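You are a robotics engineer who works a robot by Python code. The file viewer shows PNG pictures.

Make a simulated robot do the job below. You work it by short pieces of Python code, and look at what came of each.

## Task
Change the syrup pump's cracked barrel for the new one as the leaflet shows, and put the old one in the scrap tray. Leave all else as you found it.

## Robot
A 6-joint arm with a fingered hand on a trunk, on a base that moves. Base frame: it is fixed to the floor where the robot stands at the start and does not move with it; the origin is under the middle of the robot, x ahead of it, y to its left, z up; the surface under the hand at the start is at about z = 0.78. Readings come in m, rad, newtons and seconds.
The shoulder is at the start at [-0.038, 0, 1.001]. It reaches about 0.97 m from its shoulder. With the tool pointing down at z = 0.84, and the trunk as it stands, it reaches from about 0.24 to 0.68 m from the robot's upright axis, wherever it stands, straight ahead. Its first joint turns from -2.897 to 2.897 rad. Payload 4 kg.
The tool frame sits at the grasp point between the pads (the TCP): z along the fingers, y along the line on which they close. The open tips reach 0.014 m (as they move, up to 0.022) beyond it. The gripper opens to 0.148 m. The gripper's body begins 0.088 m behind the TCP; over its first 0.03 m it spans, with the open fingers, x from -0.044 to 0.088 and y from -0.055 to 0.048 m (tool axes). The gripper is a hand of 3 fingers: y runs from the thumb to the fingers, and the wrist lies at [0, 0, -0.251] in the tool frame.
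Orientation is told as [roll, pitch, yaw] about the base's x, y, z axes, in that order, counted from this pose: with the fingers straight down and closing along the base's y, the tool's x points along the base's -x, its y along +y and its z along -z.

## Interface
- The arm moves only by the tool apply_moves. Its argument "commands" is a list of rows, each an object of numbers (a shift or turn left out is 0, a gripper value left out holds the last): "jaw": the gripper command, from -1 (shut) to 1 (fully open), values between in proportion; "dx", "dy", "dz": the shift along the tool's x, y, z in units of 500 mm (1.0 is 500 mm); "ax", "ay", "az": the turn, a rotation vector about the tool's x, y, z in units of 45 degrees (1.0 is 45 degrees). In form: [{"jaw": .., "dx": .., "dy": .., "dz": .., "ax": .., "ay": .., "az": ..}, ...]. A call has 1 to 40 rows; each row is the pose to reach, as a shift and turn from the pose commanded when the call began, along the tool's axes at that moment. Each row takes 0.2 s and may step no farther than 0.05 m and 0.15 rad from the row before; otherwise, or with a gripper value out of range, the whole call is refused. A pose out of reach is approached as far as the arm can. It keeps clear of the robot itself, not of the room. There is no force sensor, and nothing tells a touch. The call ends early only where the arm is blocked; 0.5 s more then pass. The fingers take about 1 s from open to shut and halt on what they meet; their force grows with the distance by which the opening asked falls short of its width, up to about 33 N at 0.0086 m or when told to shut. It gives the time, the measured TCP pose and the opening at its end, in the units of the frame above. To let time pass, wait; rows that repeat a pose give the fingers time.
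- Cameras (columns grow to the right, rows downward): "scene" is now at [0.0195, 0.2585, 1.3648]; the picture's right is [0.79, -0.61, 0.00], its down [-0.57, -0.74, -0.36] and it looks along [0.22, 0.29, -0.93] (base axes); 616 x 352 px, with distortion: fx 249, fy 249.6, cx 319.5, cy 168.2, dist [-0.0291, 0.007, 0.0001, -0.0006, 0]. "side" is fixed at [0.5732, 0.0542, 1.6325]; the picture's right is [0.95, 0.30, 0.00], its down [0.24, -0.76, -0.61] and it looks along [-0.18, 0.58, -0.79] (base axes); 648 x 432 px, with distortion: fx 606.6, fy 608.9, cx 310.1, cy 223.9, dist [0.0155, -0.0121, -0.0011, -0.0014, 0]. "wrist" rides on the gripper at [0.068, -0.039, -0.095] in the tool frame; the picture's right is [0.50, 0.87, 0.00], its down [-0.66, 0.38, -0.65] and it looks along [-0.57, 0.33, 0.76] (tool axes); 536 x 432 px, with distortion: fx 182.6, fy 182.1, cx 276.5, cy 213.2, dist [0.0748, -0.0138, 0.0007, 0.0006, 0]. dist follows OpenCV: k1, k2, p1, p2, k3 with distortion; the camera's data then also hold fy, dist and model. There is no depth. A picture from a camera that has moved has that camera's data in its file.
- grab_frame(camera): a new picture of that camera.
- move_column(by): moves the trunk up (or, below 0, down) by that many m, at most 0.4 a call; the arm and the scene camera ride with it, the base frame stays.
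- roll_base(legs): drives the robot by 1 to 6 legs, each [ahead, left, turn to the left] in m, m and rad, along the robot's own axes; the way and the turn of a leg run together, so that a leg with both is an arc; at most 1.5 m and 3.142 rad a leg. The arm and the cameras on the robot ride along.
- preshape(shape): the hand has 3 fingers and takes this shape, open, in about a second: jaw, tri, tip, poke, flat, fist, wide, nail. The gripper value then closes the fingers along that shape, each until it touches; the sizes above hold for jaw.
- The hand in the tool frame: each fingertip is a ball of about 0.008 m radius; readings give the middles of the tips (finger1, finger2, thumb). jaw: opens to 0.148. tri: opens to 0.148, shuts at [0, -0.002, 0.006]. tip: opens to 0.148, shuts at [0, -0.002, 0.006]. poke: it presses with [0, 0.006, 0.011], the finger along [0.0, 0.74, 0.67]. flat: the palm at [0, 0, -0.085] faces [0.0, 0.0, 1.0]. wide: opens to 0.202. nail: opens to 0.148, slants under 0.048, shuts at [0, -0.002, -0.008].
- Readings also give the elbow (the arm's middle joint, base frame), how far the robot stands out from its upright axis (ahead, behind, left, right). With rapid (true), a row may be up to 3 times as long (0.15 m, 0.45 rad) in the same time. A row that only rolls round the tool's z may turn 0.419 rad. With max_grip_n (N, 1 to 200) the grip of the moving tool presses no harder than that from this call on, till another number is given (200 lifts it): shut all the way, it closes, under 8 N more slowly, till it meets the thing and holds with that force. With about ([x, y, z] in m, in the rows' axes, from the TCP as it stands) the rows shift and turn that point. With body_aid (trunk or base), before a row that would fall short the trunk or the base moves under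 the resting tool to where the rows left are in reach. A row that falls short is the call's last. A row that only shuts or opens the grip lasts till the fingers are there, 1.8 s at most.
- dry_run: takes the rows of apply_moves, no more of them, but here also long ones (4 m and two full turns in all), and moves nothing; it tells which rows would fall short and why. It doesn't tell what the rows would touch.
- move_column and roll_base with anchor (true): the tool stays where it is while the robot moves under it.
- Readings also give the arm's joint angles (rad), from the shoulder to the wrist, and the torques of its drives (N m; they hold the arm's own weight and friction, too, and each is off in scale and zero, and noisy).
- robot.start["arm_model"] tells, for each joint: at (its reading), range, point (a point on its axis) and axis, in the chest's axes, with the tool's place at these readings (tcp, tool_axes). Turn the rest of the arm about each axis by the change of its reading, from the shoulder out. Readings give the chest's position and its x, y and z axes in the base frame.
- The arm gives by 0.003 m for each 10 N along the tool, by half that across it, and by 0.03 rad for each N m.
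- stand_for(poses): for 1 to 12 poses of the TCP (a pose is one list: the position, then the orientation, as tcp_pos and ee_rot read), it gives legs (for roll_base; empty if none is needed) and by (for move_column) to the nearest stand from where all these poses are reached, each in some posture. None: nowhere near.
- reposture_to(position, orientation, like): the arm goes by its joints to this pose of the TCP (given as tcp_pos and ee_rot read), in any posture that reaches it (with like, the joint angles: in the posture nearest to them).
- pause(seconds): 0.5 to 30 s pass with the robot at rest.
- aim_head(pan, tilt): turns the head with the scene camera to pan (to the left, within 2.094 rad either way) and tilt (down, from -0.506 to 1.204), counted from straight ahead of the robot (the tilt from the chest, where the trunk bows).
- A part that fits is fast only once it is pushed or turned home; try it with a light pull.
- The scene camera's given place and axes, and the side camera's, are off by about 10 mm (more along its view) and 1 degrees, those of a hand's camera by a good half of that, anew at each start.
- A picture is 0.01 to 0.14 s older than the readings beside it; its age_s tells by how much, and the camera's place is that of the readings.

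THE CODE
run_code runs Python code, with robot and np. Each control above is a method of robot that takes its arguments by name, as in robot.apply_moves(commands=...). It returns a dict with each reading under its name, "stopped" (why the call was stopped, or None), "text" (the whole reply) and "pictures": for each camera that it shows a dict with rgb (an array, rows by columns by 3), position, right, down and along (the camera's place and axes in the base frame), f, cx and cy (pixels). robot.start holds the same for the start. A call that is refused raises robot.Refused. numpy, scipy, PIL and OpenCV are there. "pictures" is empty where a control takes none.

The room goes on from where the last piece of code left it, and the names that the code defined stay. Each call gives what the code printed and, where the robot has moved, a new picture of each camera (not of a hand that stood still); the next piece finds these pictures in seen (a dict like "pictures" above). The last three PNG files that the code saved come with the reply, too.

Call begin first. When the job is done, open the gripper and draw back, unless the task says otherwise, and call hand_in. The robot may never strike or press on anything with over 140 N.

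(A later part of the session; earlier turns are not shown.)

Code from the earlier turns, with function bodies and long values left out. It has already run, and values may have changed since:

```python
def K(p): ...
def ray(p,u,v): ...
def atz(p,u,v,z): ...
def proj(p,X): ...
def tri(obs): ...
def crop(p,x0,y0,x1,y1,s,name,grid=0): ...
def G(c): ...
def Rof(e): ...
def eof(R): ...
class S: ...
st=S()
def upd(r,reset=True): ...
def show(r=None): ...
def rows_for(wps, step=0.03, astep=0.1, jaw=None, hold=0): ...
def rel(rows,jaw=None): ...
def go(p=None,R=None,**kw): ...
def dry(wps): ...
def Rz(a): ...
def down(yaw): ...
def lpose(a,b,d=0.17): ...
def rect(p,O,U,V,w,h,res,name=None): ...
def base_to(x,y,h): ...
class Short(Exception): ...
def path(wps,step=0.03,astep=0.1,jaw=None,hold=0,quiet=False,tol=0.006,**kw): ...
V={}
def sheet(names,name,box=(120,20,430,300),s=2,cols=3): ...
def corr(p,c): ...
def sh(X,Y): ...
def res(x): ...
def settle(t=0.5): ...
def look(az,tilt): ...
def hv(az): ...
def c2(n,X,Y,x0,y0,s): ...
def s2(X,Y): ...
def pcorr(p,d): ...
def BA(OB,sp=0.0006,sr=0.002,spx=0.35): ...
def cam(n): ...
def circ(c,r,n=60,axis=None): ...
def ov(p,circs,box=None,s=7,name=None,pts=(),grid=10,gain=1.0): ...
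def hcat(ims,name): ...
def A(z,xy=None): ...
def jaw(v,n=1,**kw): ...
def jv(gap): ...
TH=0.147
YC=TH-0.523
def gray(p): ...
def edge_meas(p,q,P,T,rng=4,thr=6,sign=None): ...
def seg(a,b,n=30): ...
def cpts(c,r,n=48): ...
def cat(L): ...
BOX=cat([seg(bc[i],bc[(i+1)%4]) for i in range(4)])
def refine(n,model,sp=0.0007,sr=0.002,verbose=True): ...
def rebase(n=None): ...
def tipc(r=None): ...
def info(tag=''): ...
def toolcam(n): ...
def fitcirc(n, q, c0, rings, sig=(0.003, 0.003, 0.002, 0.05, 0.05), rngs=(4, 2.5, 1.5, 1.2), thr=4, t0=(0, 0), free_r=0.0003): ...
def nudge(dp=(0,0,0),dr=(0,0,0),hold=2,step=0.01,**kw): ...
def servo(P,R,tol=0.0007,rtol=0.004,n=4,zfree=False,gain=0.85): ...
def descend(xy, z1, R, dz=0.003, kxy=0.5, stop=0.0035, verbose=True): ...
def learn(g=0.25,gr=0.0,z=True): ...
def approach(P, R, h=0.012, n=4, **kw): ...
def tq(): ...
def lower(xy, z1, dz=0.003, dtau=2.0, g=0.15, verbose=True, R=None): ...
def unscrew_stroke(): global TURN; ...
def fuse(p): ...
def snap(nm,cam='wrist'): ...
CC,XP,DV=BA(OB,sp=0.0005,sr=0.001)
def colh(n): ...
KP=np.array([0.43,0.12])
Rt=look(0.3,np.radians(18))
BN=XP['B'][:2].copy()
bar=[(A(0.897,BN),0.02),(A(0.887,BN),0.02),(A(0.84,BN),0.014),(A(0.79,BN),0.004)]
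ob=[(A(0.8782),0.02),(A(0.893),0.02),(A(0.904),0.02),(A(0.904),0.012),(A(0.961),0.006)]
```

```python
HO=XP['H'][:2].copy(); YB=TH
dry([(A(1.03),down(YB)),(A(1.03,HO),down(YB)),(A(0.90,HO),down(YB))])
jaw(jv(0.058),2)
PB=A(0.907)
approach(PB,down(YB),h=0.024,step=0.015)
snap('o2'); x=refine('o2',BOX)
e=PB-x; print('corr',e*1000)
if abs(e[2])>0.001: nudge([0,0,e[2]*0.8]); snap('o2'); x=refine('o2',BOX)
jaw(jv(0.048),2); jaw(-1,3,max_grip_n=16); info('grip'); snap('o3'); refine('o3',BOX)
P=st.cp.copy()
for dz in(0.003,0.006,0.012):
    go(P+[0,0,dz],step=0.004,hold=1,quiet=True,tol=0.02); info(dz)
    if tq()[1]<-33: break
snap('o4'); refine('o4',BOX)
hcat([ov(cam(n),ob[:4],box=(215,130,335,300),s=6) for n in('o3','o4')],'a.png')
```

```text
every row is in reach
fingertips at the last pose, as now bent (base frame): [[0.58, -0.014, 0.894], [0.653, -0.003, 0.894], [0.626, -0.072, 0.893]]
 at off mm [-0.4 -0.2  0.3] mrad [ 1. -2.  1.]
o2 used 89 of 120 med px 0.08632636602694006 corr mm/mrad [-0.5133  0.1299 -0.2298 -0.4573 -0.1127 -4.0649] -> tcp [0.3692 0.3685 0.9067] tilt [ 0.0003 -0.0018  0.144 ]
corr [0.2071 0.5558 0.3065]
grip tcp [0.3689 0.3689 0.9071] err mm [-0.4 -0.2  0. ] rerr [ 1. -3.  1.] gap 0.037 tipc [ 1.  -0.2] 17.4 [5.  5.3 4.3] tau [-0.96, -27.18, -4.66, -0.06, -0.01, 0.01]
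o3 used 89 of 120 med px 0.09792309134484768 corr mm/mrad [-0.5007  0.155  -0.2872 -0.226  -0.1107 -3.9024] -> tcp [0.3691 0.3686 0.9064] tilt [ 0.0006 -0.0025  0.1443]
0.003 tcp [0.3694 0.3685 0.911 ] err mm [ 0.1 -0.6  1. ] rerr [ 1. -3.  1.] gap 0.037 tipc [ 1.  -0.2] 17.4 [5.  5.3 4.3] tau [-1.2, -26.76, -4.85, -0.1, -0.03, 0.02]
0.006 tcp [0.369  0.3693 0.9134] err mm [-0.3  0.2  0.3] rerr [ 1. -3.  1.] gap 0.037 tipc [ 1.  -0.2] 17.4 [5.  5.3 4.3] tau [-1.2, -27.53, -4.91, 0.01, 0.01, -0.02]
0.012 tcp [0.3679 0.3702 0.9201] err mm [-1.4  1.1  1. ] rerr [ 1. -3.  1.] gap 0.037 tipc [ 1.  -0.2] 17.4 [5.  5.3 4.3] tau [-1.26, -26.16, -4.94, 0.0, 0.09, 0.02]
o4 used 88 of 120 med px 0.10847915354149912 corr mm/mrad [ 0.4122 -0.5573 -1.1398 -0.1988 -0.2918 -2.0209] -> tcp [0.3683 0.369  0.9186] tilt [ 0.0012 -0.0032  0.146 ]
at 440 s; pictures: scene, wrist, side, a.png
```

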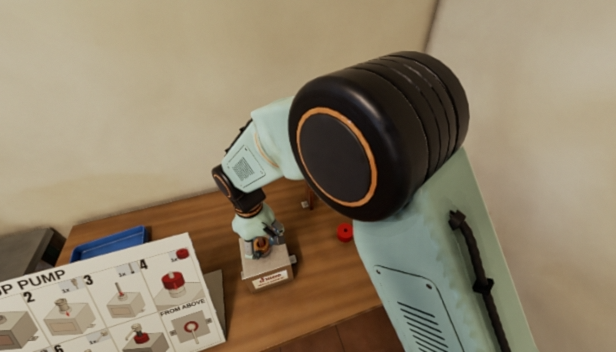

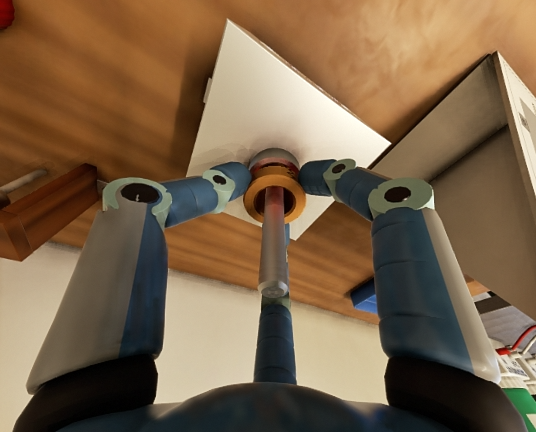

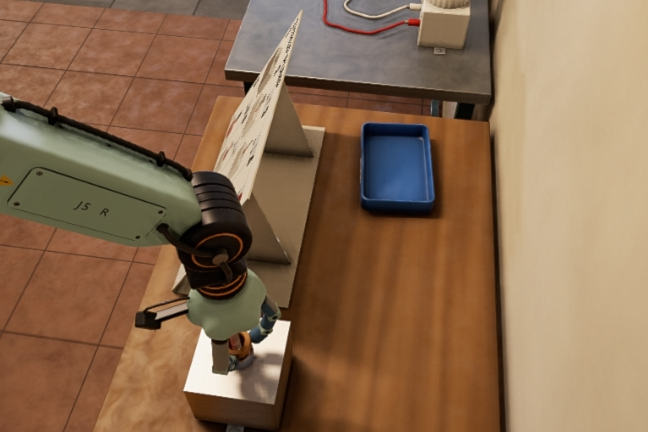

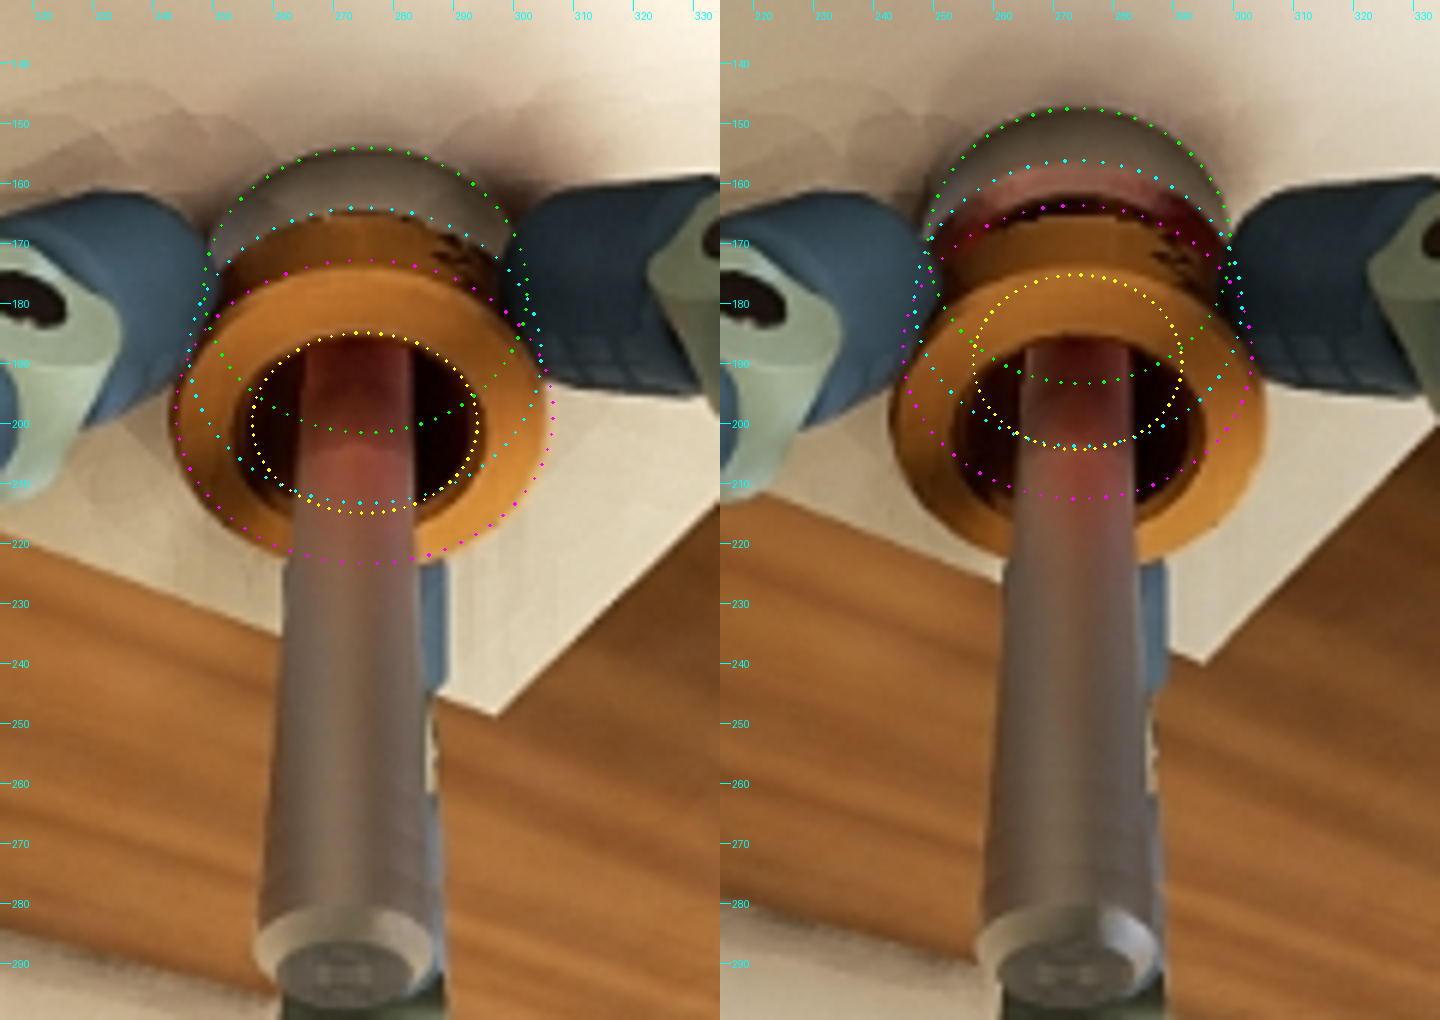

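```python
for z in(0.935,0.96,0.99,1.035):
    go(A(z),step=0.007,hold=1,quiet=True); info(z)
snap('o5'); refine('o5',BOX)
q=toolcam('o5')
FLG=[(0.0105,0.0198,-160,-60),(0.0105,0.0198,60,160),(0,0.0198,-45,45),(0.011,0.013,-150,150)]
cO,aO,cs=fitcirc('o5',q,[0.0005,-0.0005,-0.0125],FLG,rngs=(2,1.5,1.2),sig=(0.002,0.002,0.001,0.01,0.01))
cs+=[(cO-aO*0.045,0.014),(cO-aO*0.1,0.004)]
i1=ov(q,cs,box=(225,110,325,240),s=8,gain=1.2)
crop(G('side'),160,260,300,400,6,'b.png'); i1.save('a.png')
```

```text
0.935 tcp [0.369  0.3688 0.9344] err mm [-0.4 -0.3 -0.6] rerr [ 1. -3.  1.] gap 0.037 tipc [ 1.  -0.2] 17.4 [5.  5.3 4.3] tau [-0.63, -26.11, -5.0, 0.03, 0.02, -0.03]
0.96 tcp [0.3679 0.3705 0.9603] err mm [-1.5  1.4  0.3] rerr [ 1. -3.  1.] gap 0.0371 tipc [ 1.  -0.6] 17.0 [5.  5.2 4.3] tau [-1.02, -24.95, -5.47, -0.03, 0.02, 0.0]
0.99 tcp [0.3686 0.3702 0.9901] err mm [-0.8  1.1  0.1] rerr [ 1. -3.  1.] gap 0.0371 tipc [ 1.  -0.6] 17.0 [5.  5.2 4.3] tau [-1.1, -25.09, -5.51, -0.02, 0.07, -0.01]
1.035 tcp [0.3677 0.3688 1.0344] err mm [-1.7 -0.3 -0.6] rerr [ 1. -3.  1.] gap 0.0371 tipc [ 1.  -0.6] 17.0 [5.  5.2 4.3] tau [-1.04, -23.5, -5.79, -0.03, 0.04, 0.0]
o5 used 107 of 120 med px 0.10037749244853754 corr mm/mrad [ 0.6361  0.423  -0.5015  0.9596  0.0787 -0.3822] -> tcp [0.3694 0.3685 1.0337] tilt [ 0.0023 -0.0029  0.1478]
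o5 c [ 0.0002 -0.0004 -0.0105] axis [0.026  0.0017 0.9997] r [0.0198 0.0196 0.0202 0.0134] used 74 82 med 0.11
at 445 s; pictures: scene, wrist, side, b.png, a.png
```

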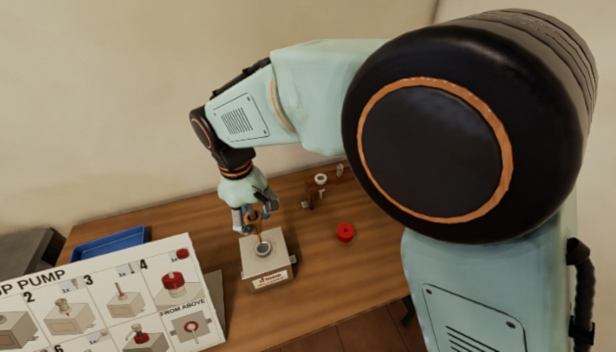

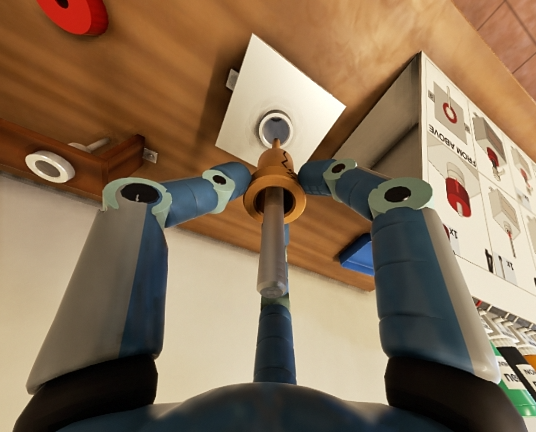

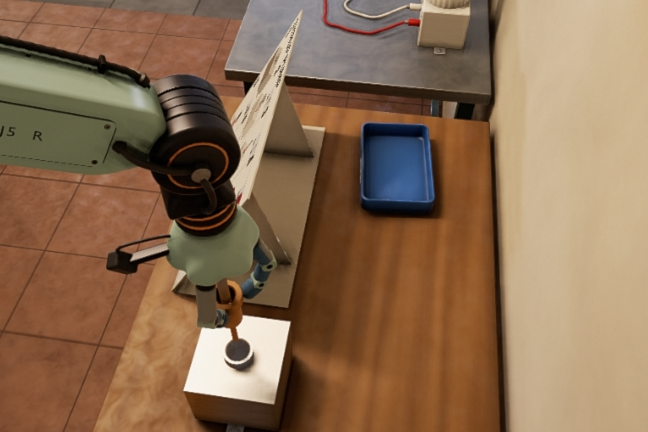

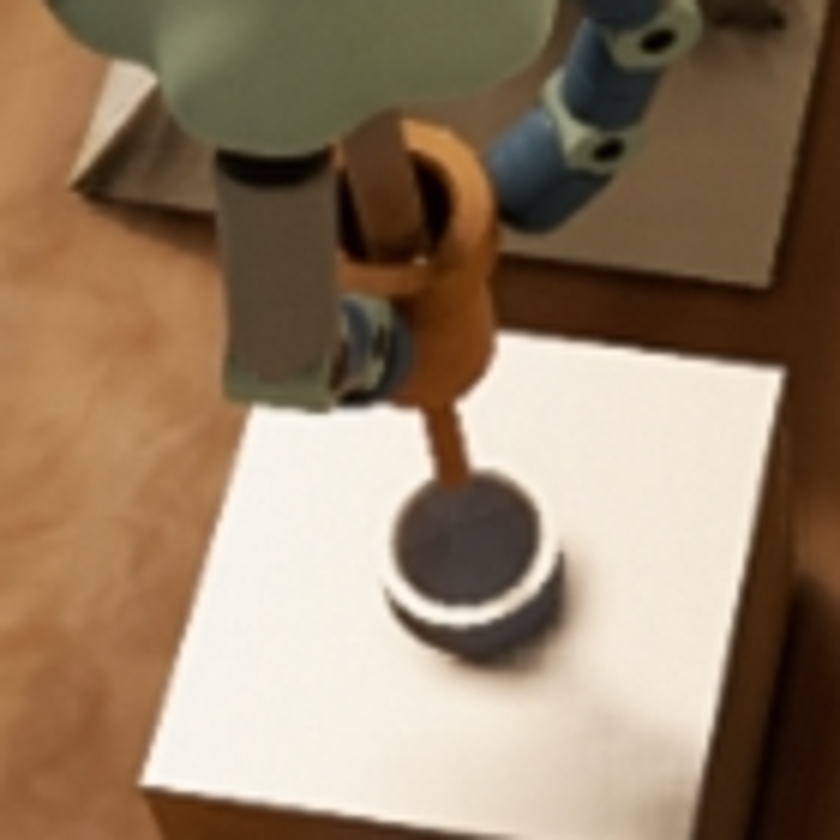

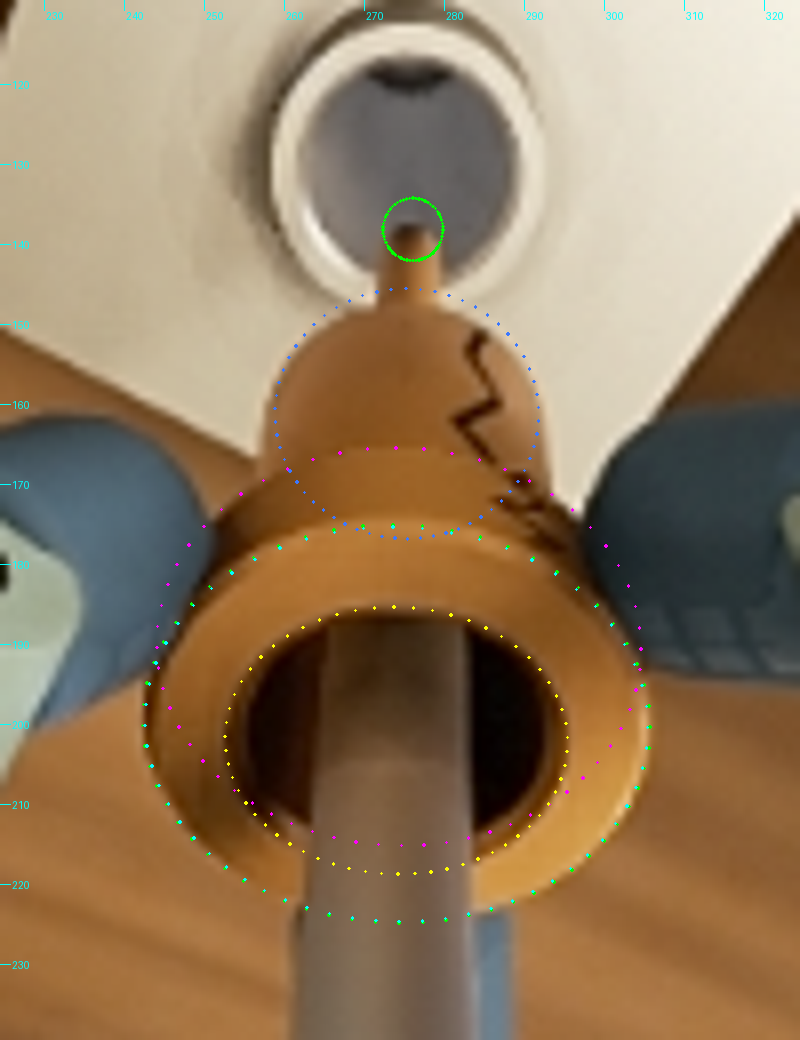

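```python
go([0.50,0.20,1.06],quiet=True); 
go(A(1.06,HO)+hv(0.67)*0.0,quiet=True); learn(0.3)
go(A(1.025,HO)+hv(0.67)*0.03,quiet=True,hold=1); learn(0.3); snap('o6')
c1,_,cs1=fitcirc('o6',cam('o6'),A(0.8865,HO),[(0,0.016,-180,180)],sig=(0.003,0.003,0.0003,0.001,0.001),thr=2,rngs=(2.5,1.5,1.2))
for n in('r1','h9','h8','s4','s5'):
    fitcirc(n,cam(n),A(0.8865,HO),[(0,0.016,-180,180)],sig=(0.003,0.003,0.0003,0.001,0.001),thr=2,rngs=(2.5,1.5,1.2))
ov(cam('o6'),cs1,box=(220,60,340,200),s=7,gain=1.4,name='a.png');
```

```text
o6 c [ 0.6187 -0.0298  0.8865] axis [ 0. -0.  1.] r [0.0154] used 49 51 med 0.14
r1 c [ 0.6205 -0.0284  0.8865] axis [0. 0. 1.] r [0.0164] used 51 51 med 0.1
h9 c [ 0.6196 -0.0285  0.8865] axis [ 0. -0.  1.] r [0.0163] used 51 51 med 0.09
h8 c [ 0.6208 -0.0294  0.8865] axis [ 0.     -0.0002  1.    ] r [0.0162] used 51 51 med 0.19
s4 c [ 0.6206 -0.0278  0.8865] axis [ 0.0001 -0.      1.    ] r [0.0165] used 51 51 med 0.12
s5 c [ 0.6201 -0.0281  0.8865] axis [ 0.0002 -0.0003  1.    ] r [0.0161] used 51 51 med 0.2
at 451 s; pictures: scene, wrist, side, a.png
```

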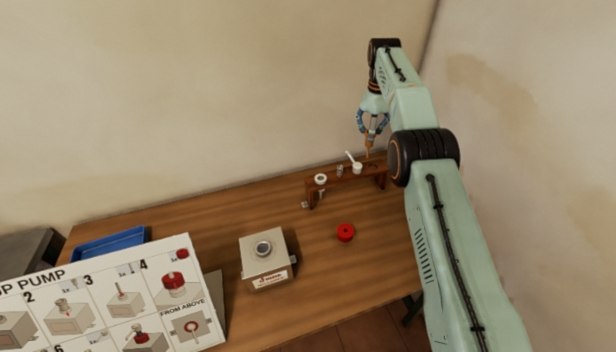

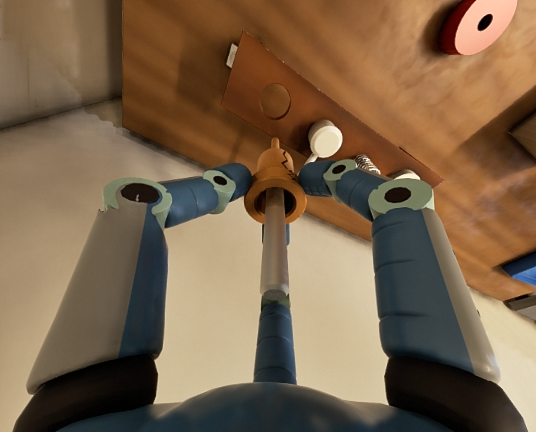

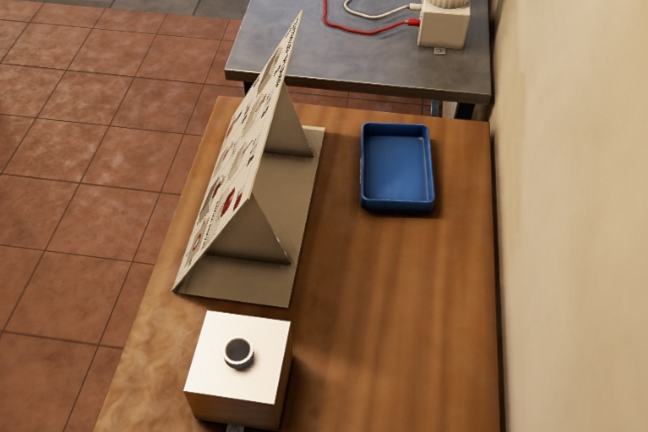

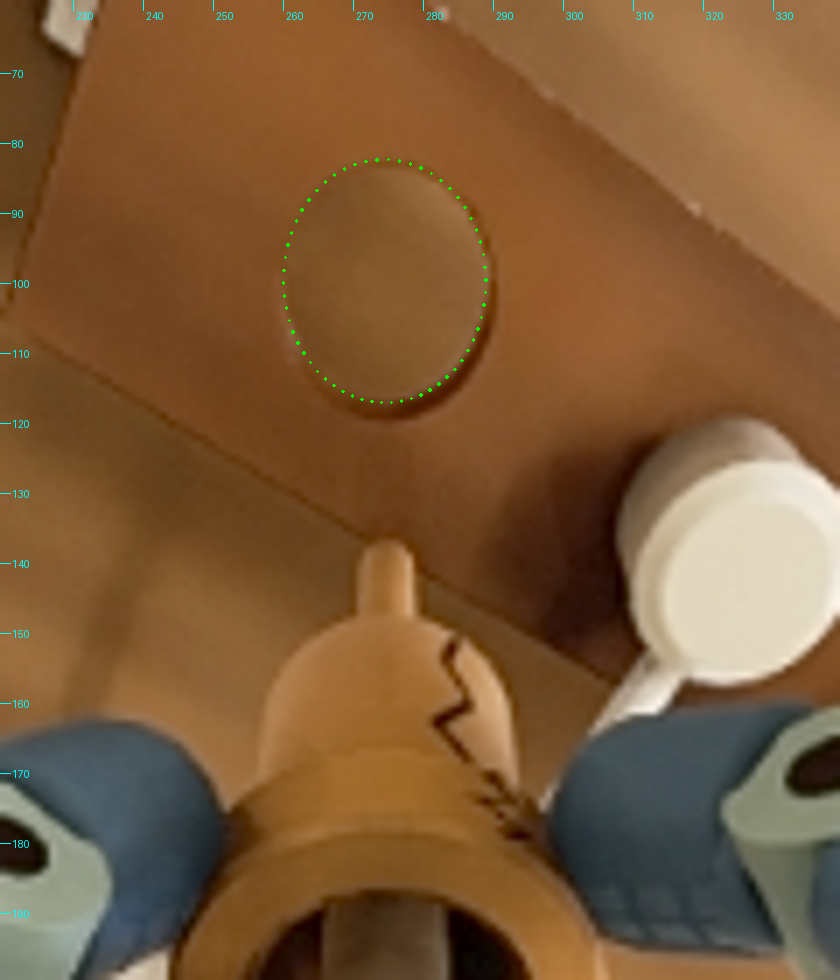

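```python
HO=np.array([0.6202,-0.0285])
tg=A(0,HO)-Rz(YB)@[0.001,-0.0003,0]
for z in(1.02,0.99,0.97,0.96):
    go(A(z,tg),down(YB),quiet=True,hold=1,step=0.012); learn(0.3); print(z,np.round((st.p-st.cp)*1000,1),tq()[[1,3]])
snap('o7')
ok=lower(tg,0.935,dz=0.003)
snap('o8')
hcat([ov(cam(n),[(A(0.8865,HO),0.0163)],box=(225,110,325,210),s=7,gain=1.2) for n in('o7','o8')],'a.png')
```

```text
1.02 [-0.7 -0.2 -1.1] [-35.89  -6.41]
0.99 [ 0.7 -0.7 -0.1] [-36.87  -6.39]
0.97 [0.3 0.5 0.8] [-36.61  -6.37]
0.96 [ 0.1 -0.2 -1.3] [-36.78  -5.95]
  z 0.9578 off [ 0.  -0.2  1.3] tipz [4.6 5.3 4.3] tau [  0.74 -37.2   -6.1   -0.08  -0.1 ]
  z 0.9548 off [0.3 0.1 1.3] tipz [4.6 5.3 4.3] tau [  0.84 -37.16  -6.05  -0.07  -0.08]
  z 0.9517 off [-0.5  0.1  1.2] tipz [5.1 5.2 4.3] tau [  0.91 -37.4   -5.98  -0.06  -0.06]
  z 0.9481 off [0.4 0.5 0.6] tipz [4.6 5.2 4.3] tau [  0.91 -37.81  -6.01  -0.03  -0.1 ]
  z 0.9449 off [ 0.1 -0.9  0.4] tipz [4.6 5.2 4.3] tau [  1.11 -37.83  -6.01   0.01  -0.09]
  z 0.9421 off [-0.1 -1.2  0.6] tipz [5.2 5.2 4.3] tau [  1.07 -37.83  -6.16  -0.05   0.  ]
  z 0.9389 off [-0.1 -0.4  0.4] tipz [5.2 5.2 4.3] tau [  1.23 -36.71  -6.42  -0.04   0.04]
  z 0.9359 off [-0.2 -0.9  0.4] tipz [5.2 5.2 4.3] tau [  0.89 -37.17  -5.85  -0.05  -0.07]
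  z 0.936 off [-0.3 -0.9  1. ] tipz [5.2 5.2 4.3] tau [  1.11 -37.49  -6.16  -0.06  -0.02]
at 459 s; pictures: scene, wrist, side, a.png
```

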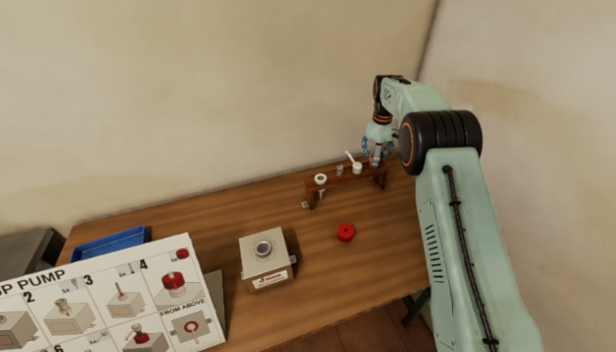

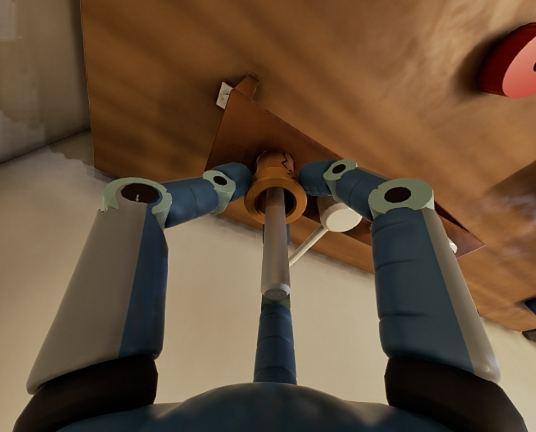

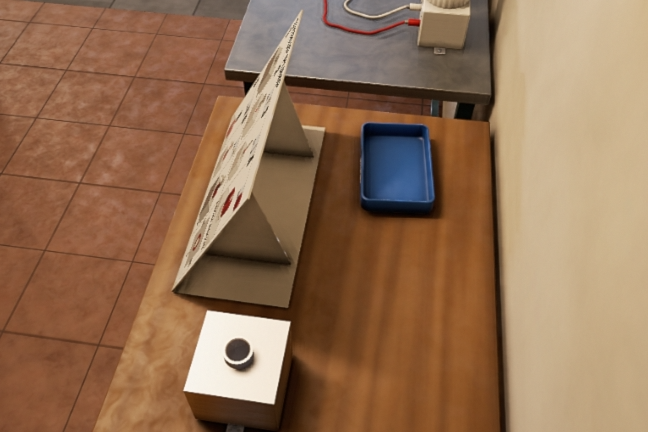

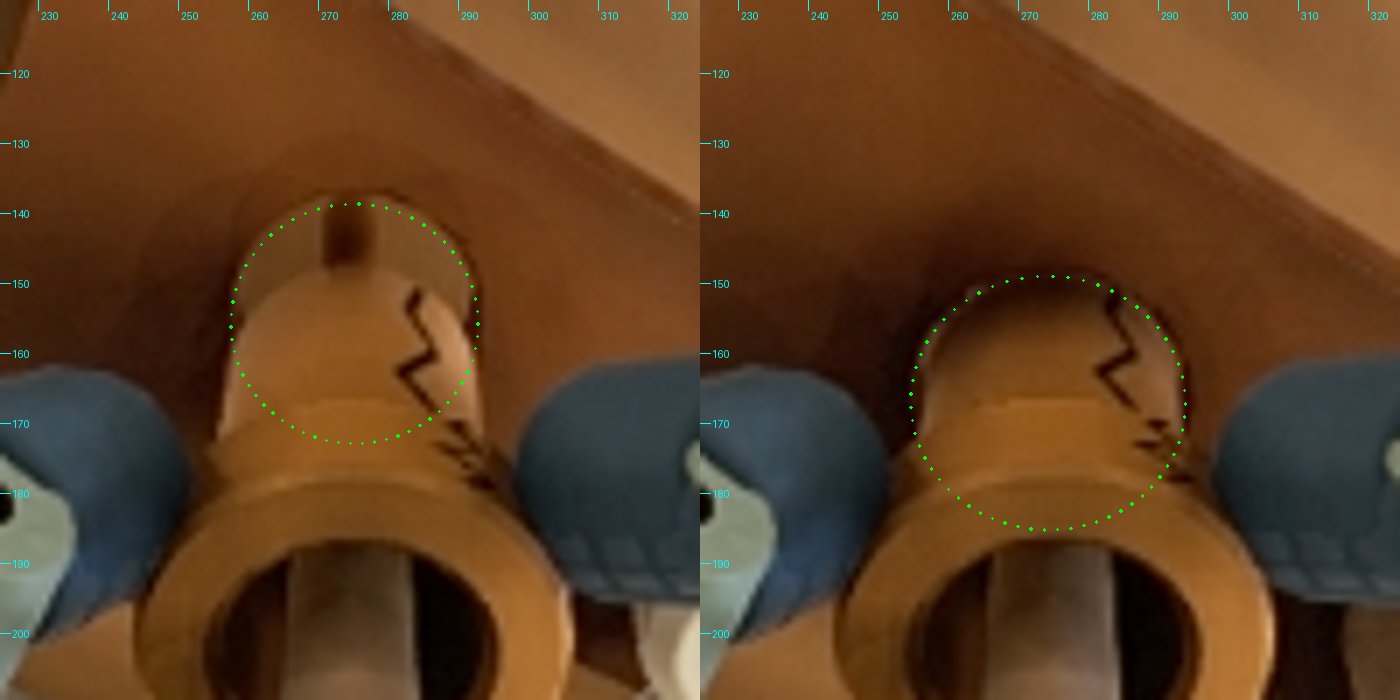

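```python
lower(tg,0.908,dz=0.005,verbose=False); info()
lower(tg,0.897,dz=0.0015)
```

```text
tcp [ 0.6195 -0.0274  0.9072] err mm [ 0.3  0.8 -0.7] rerr [ 1. -3.  1.] gap 0.0375 tipc [ 0.7 -0.3] 17.3 [5.2 5.2 4.3] tau [1.18, -36.88, -6.37, -0.01, 0.02, -0.03]
  z 0.9066 off [0.6 0.5 0.2] tipz [5.2 5.2 4.3] tau [  0.8  -37.44  -6.    -0.08  -0.09]
  z 0.9051 off [-0.4 -0.5  0.2] tipz [5.2 5.2 4.3] tau [  1.1  -37.48  -5.94  -0.03  -0.09]
  z 0.9028 off [-0.1 -0.6 -0.6] tipz [5.2 5.2 4.3] tau [  0.98 -37.43  -6.05  -0.08  -0.11]
  z 0.9024 off [-0.2 -0.6  0.5] tipz [5.2 5.2 4.3] tau [  0.96 -35.28  -5.8   -0.03   0.05]
  z 0.9016 off [-1.4  1.2  1.2] tipz [4.4 4.7 4.3] tau [  0.98 -32.6   -4.76  -0.07  -0.11]
  contact
at 465 s; pictures: scene, wrist, side
```

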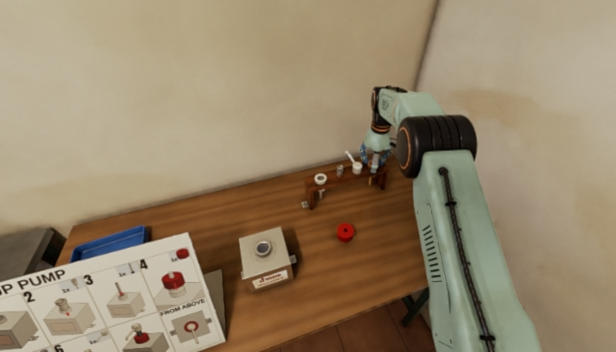

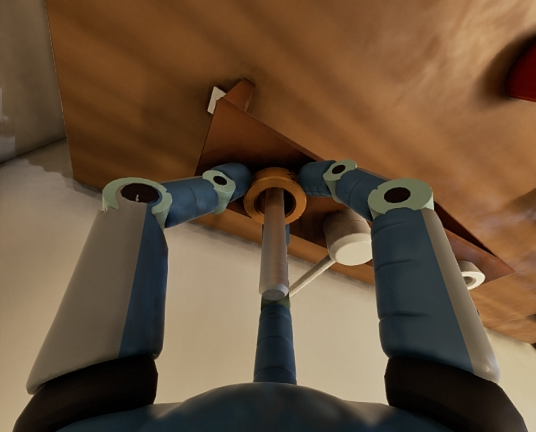

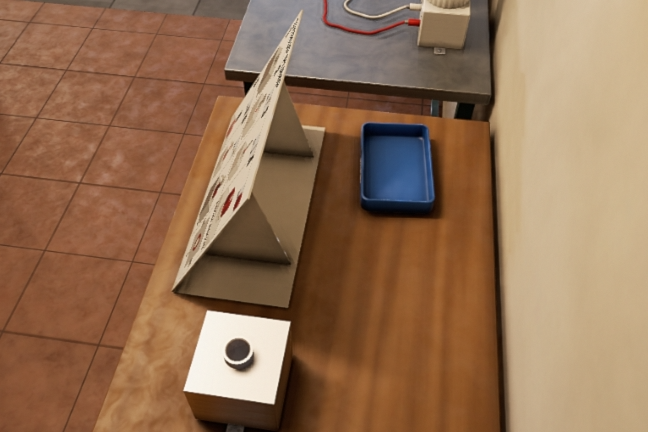

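```python
nudge([0,0,0.003],hold=1); info()
jaw(jv(0.044),2); jaw(jv(0.052),2)
nudge([0,0,0.04],step=0.012); snap('o9')
ov(cam('o9'),[(A(0.887,HO),0.02),(A(0.898,HO),0.02),(A(0.956,HO),0.006)],box=(225,120,325,240),s=7,gain=1.2,name='a.png')
nudge([0,0,0.055],step=0.02)
YN=TH-1.047
go(A(1.0,BN),down(YN),quiet=True); learn(0.3,0.3)
jaw(jv(0.056),2)
go(A(0.935,BN),quiet=True,hold=1); learn(0.3); snap('n0')
RING=[(0.011,0.0198,-180,-70),(0.011,0.0198,70,180),(0,0.0198,-45,45),(0.0105,0.0118,-180,180)]
cN,_,cs=fitcirc('n0',cam('n0'),A(0.887,BN),RING,sig=(0.003,0.003,0.0005,0.002,0.002),rngs=(3,1.5,1.2))
ov(cam('n0'),cs,box=(205,110,345,230),s=7,name='b.png');
```

```text
tcp [ 0.6177 -0.0272  0.902 ] err mm [-1.5  1.1 -1.4] rerr [ 1. -2.  1.] gap 0.0368 tipc [-0.5 -0.6] 17.0 [4.4 5.7 4.3] tau [0.78, -37.84, -5.8, -0.08, -0.06, -0.01]
n0 c [0.5912 0.1688 0.887 ] axis [-0.0002  0.0001  1.    ] r [0.0198 0.0198 0.0197 0.0118] used 93 93 med 0.09
at 474 s; pictures: scene, wrist, side, a.png, b.png
```

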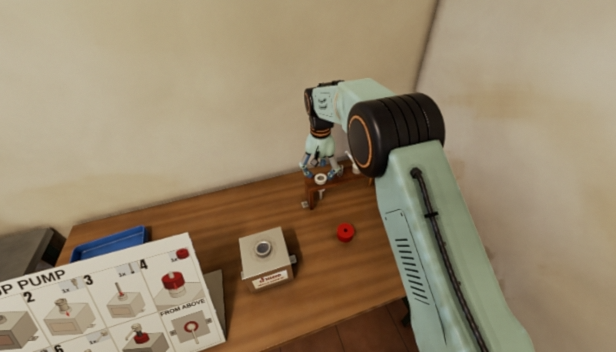

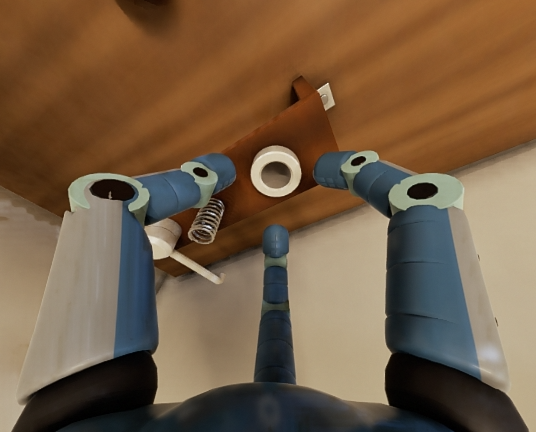

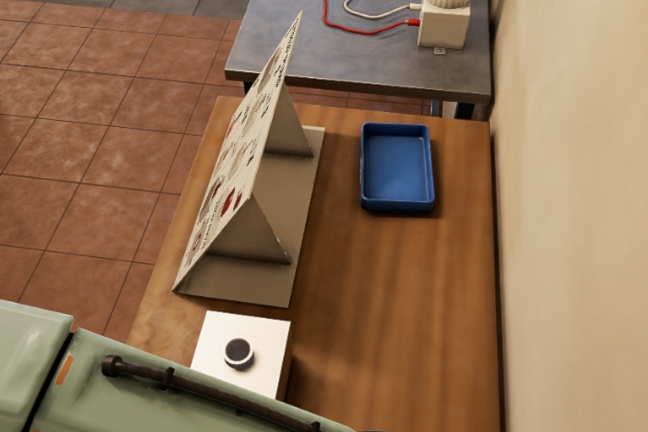

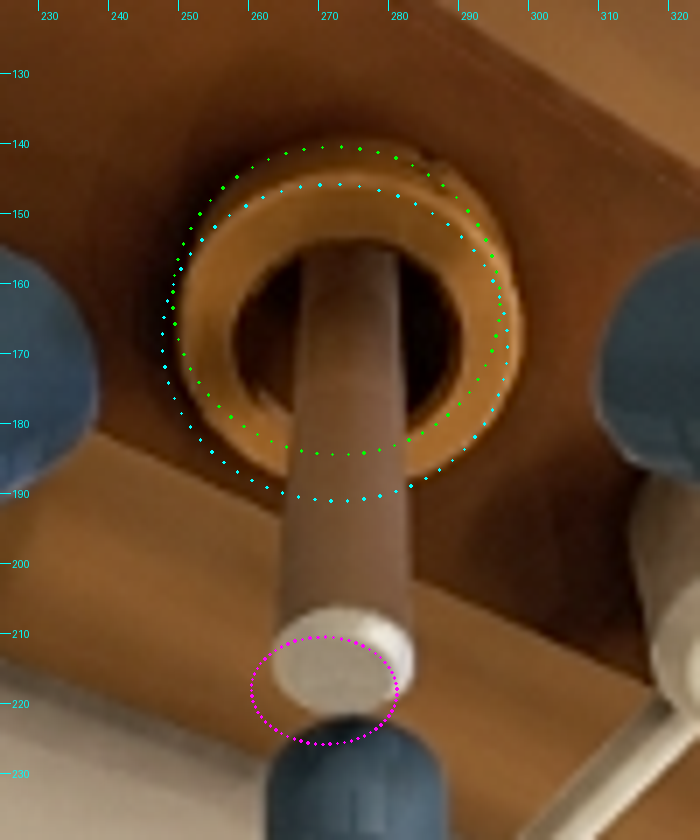

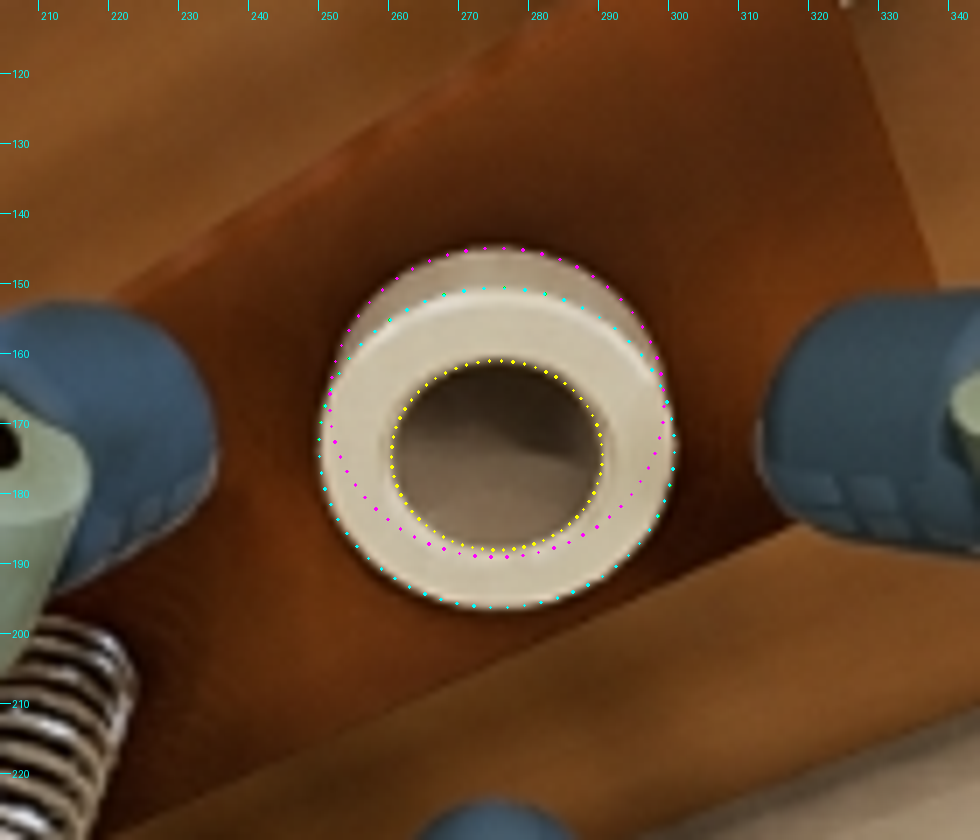

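```python
BN=np.array([0.5908,0.1688]); jaw(jv(0.05),2)
for z in(0.922,0.912):
    go(A(z,BN),quiet=True,hold=1); learn(0.3)
lower(BN,0.899,dz=0.0015,dtau=1.6)
snap('n1'); q=toolcam('n1'); c,_,cs=fitcirc('n1',q,[0,0,-0.015],RING,sig=(0.003,0.003,0.002,0.002,0.002),rngs=(3,1.5,1.2))
ov(q,cs,box=(205,130,345,250),s=7,name='a.png');
```

```text
z 0.9105 off [ 0.5 -1.2  0.3] tipz [5.6 5.1 6.5] tau [  0.08 -34.28  -5.45   0.01  -0.06]
  z 0.9088 off [0.8 0.6 0.1] tipz [5.6 5.1 6.5] tau [  0.01 -35.05  -5.76  -0.03  -0.03]
  z 0.9083 off [0.7 0.7 1.1] tipz [5.6 5.1 6.5] tau [  0.08 -34.27  -5.79  -0.03  -0.07]
  z 0.9065 off [ 0.2 -0.2  0.8] tipz [5.6 5.1 6.5] tau [ -0.18 -34.68  -5.86  -0.06  -0.03]
  z 0.9049 off [-0.4  0.6  0.7] tipz [5.6 5.1 6.5] tau [  0.07 -34.65  -5.35  -0.05  -0.07]
  z 0.9025 off [-0.6  0.  -0.2] tipz [5.6 5.1 6.5] tau [ -0.05 -34.55  -5.42  -0.03  -0.09]
  z 0.902 off [-0.6  0.1  0.8] tipz [5.6 5.1 6.5] tau [  0.17 -31.8   -5.23  -0.03  -0.04]
  contact
n1 c [-0.0001 -0.0007 -0.0158] axis [-0.0004  0.0001  1.    ] r [0.0198 0.0198 0.0197 0.0118] used 92 93 med 0.09
at 480 s; pictures: scene, wrist, side, a.png
```

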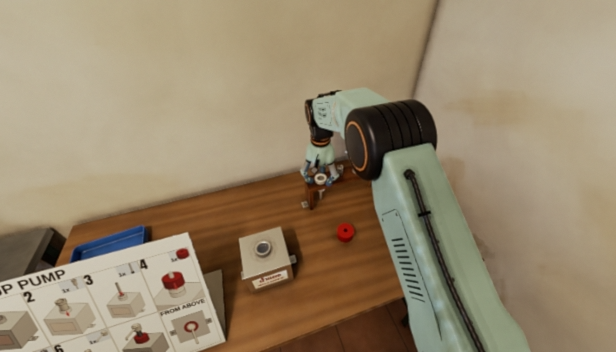

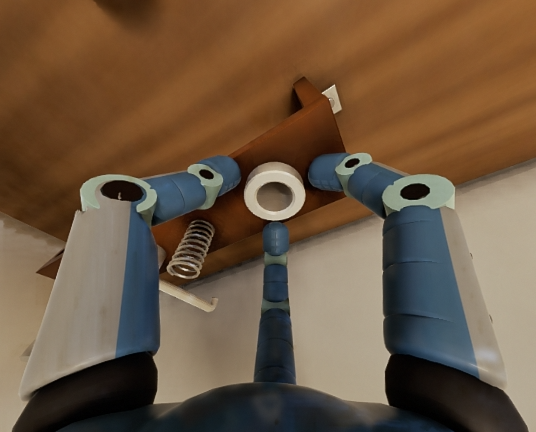

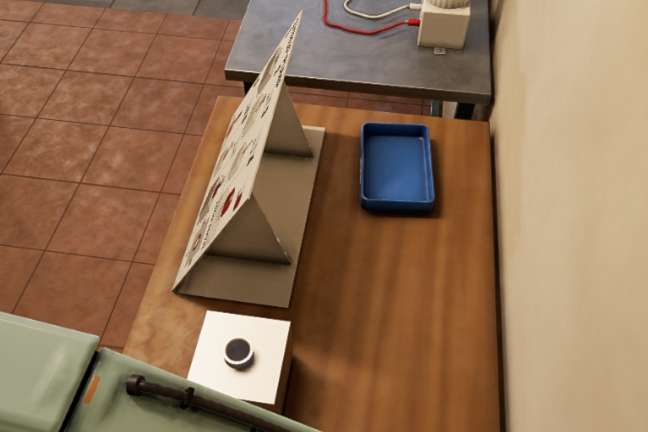

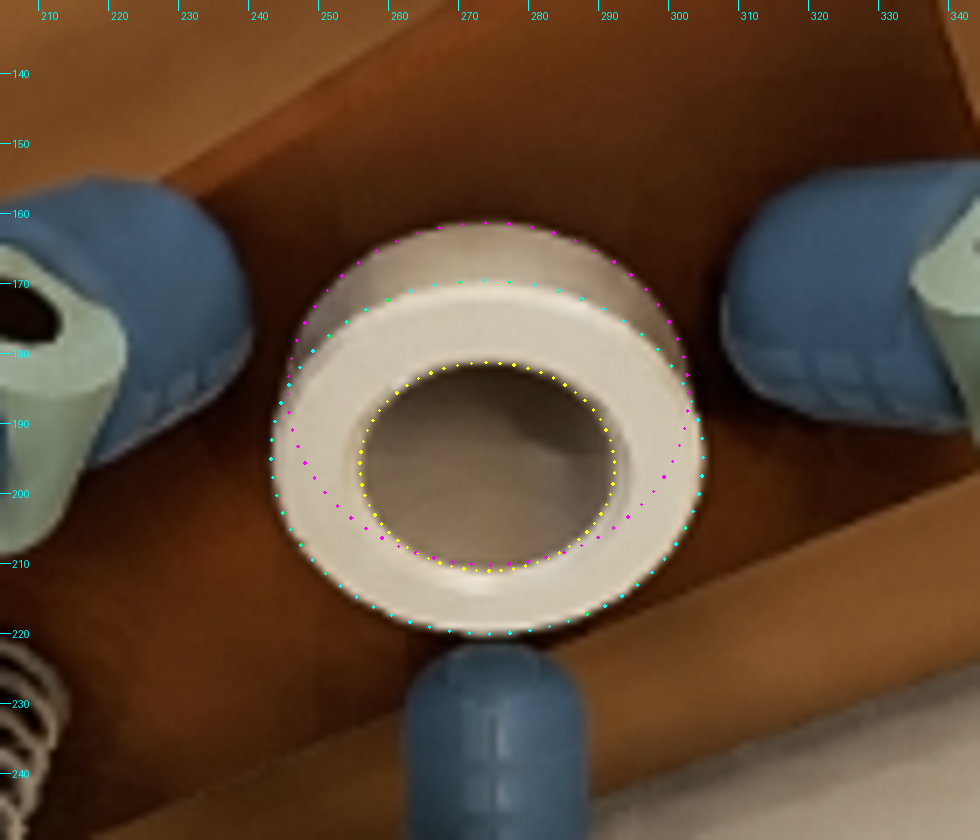

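```python
jaw(jv(0.044),2); info('pre')
jaw(-1,3,max_grip_n=14); info('grip'); snap('n2')
q=toolcam('n2'); c,_,cs2=fitcirc('n2',q,[0,0,-0.015],RING,sig=(0.003,0.003,0.002,0.02,0.02),rngs=(3,1.5,1.2))
for z in(0.905,0.91,0.918):
    go(A(z,BN),quiet=True,hold=1,step=0.004); info(z)
snap('n3'); c,_,cs3=fitcirc('n3',q,[0,0,-0.015],RING,sig=(0.003,0.003,0.002,0.02,0.02),rngs=(3,1.5,1.2))
hcat([ov(toolcam(n),cs,box=(215,130,335,250),s=7) for n,cs in(('n2',cs2),('n3',cs3))],'a.png')
```

```text
pre tcp [0.5906 0.169  0.9003] err mm [-0.2  0.2 -0.9] rerr [ 1. -3.  3.] gap 0.0436 tipc [-0.  -0.9] 19.0 [5.6 4.4 5.3] tau [0.06, -34.36, -5.3, 0.0, -0.04, 0.0]
grip tcp [0.5907 0.1691 0.8999] err mm [-0.1  0.3 -1.3] rerr [ 1. -3.  3.] gap 0.0425 tipc [-0.9 -1. ] 17.1 [4.3 4.2 3.6] tau [-0.02, -35.2, -5.73, -0.04, -0.01, -0.02]
n2 c [ 0.0011 -0.0011 -0.0148] axis [-0.0032 -0.0059  1.    ] r [0.0199 0.0198 0.0197 0.0118] used 88 93 med 0.08
0.905 tcp [0.5908 0.1691 0.9061] err mm [0.  0.3 1.1] rerr [ 1. -3.  3.] gap 0.0425 tipc [-0.9 -1. ] 17.1 [4.3 4.2 3.6] tau [0.09, -34.69, -5.9, -0.05, 0.05, -0.01]
0.91 tcp [0.5911 0.1679 0.9105] err mm [ 0.3 -0.9  0.5] rerr [ 1. -3.  3.] gap 0.0424 tipc [-0.9 -1. ] 17.1 [4.3 4.2 3.6] tau [-0.07, -34.13, -5.92, -0.1, 0.06, 0.02]
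0.918 tcp [0.5914 0.1699 0.9177] err mm [ 0.6  1.1 -0.3] rerr [ 1. -3.  3.] gap 0.0425 tipc [-0.7 -0.7] 16.7 [4.3 4.6 5.1] tau [-0.08, -34.87, -5.72, -0.03, 0.04, -0.01]
n3 c [ 0.0012 -0.0013 -0.0147] axis [-0.0042 -0.0034  1.    ] r [0.0199 0.0198 0.0198 0.0118] used 89 93 med 0.1
at 485 s; pictures: scene, wrist, side, a.png
```

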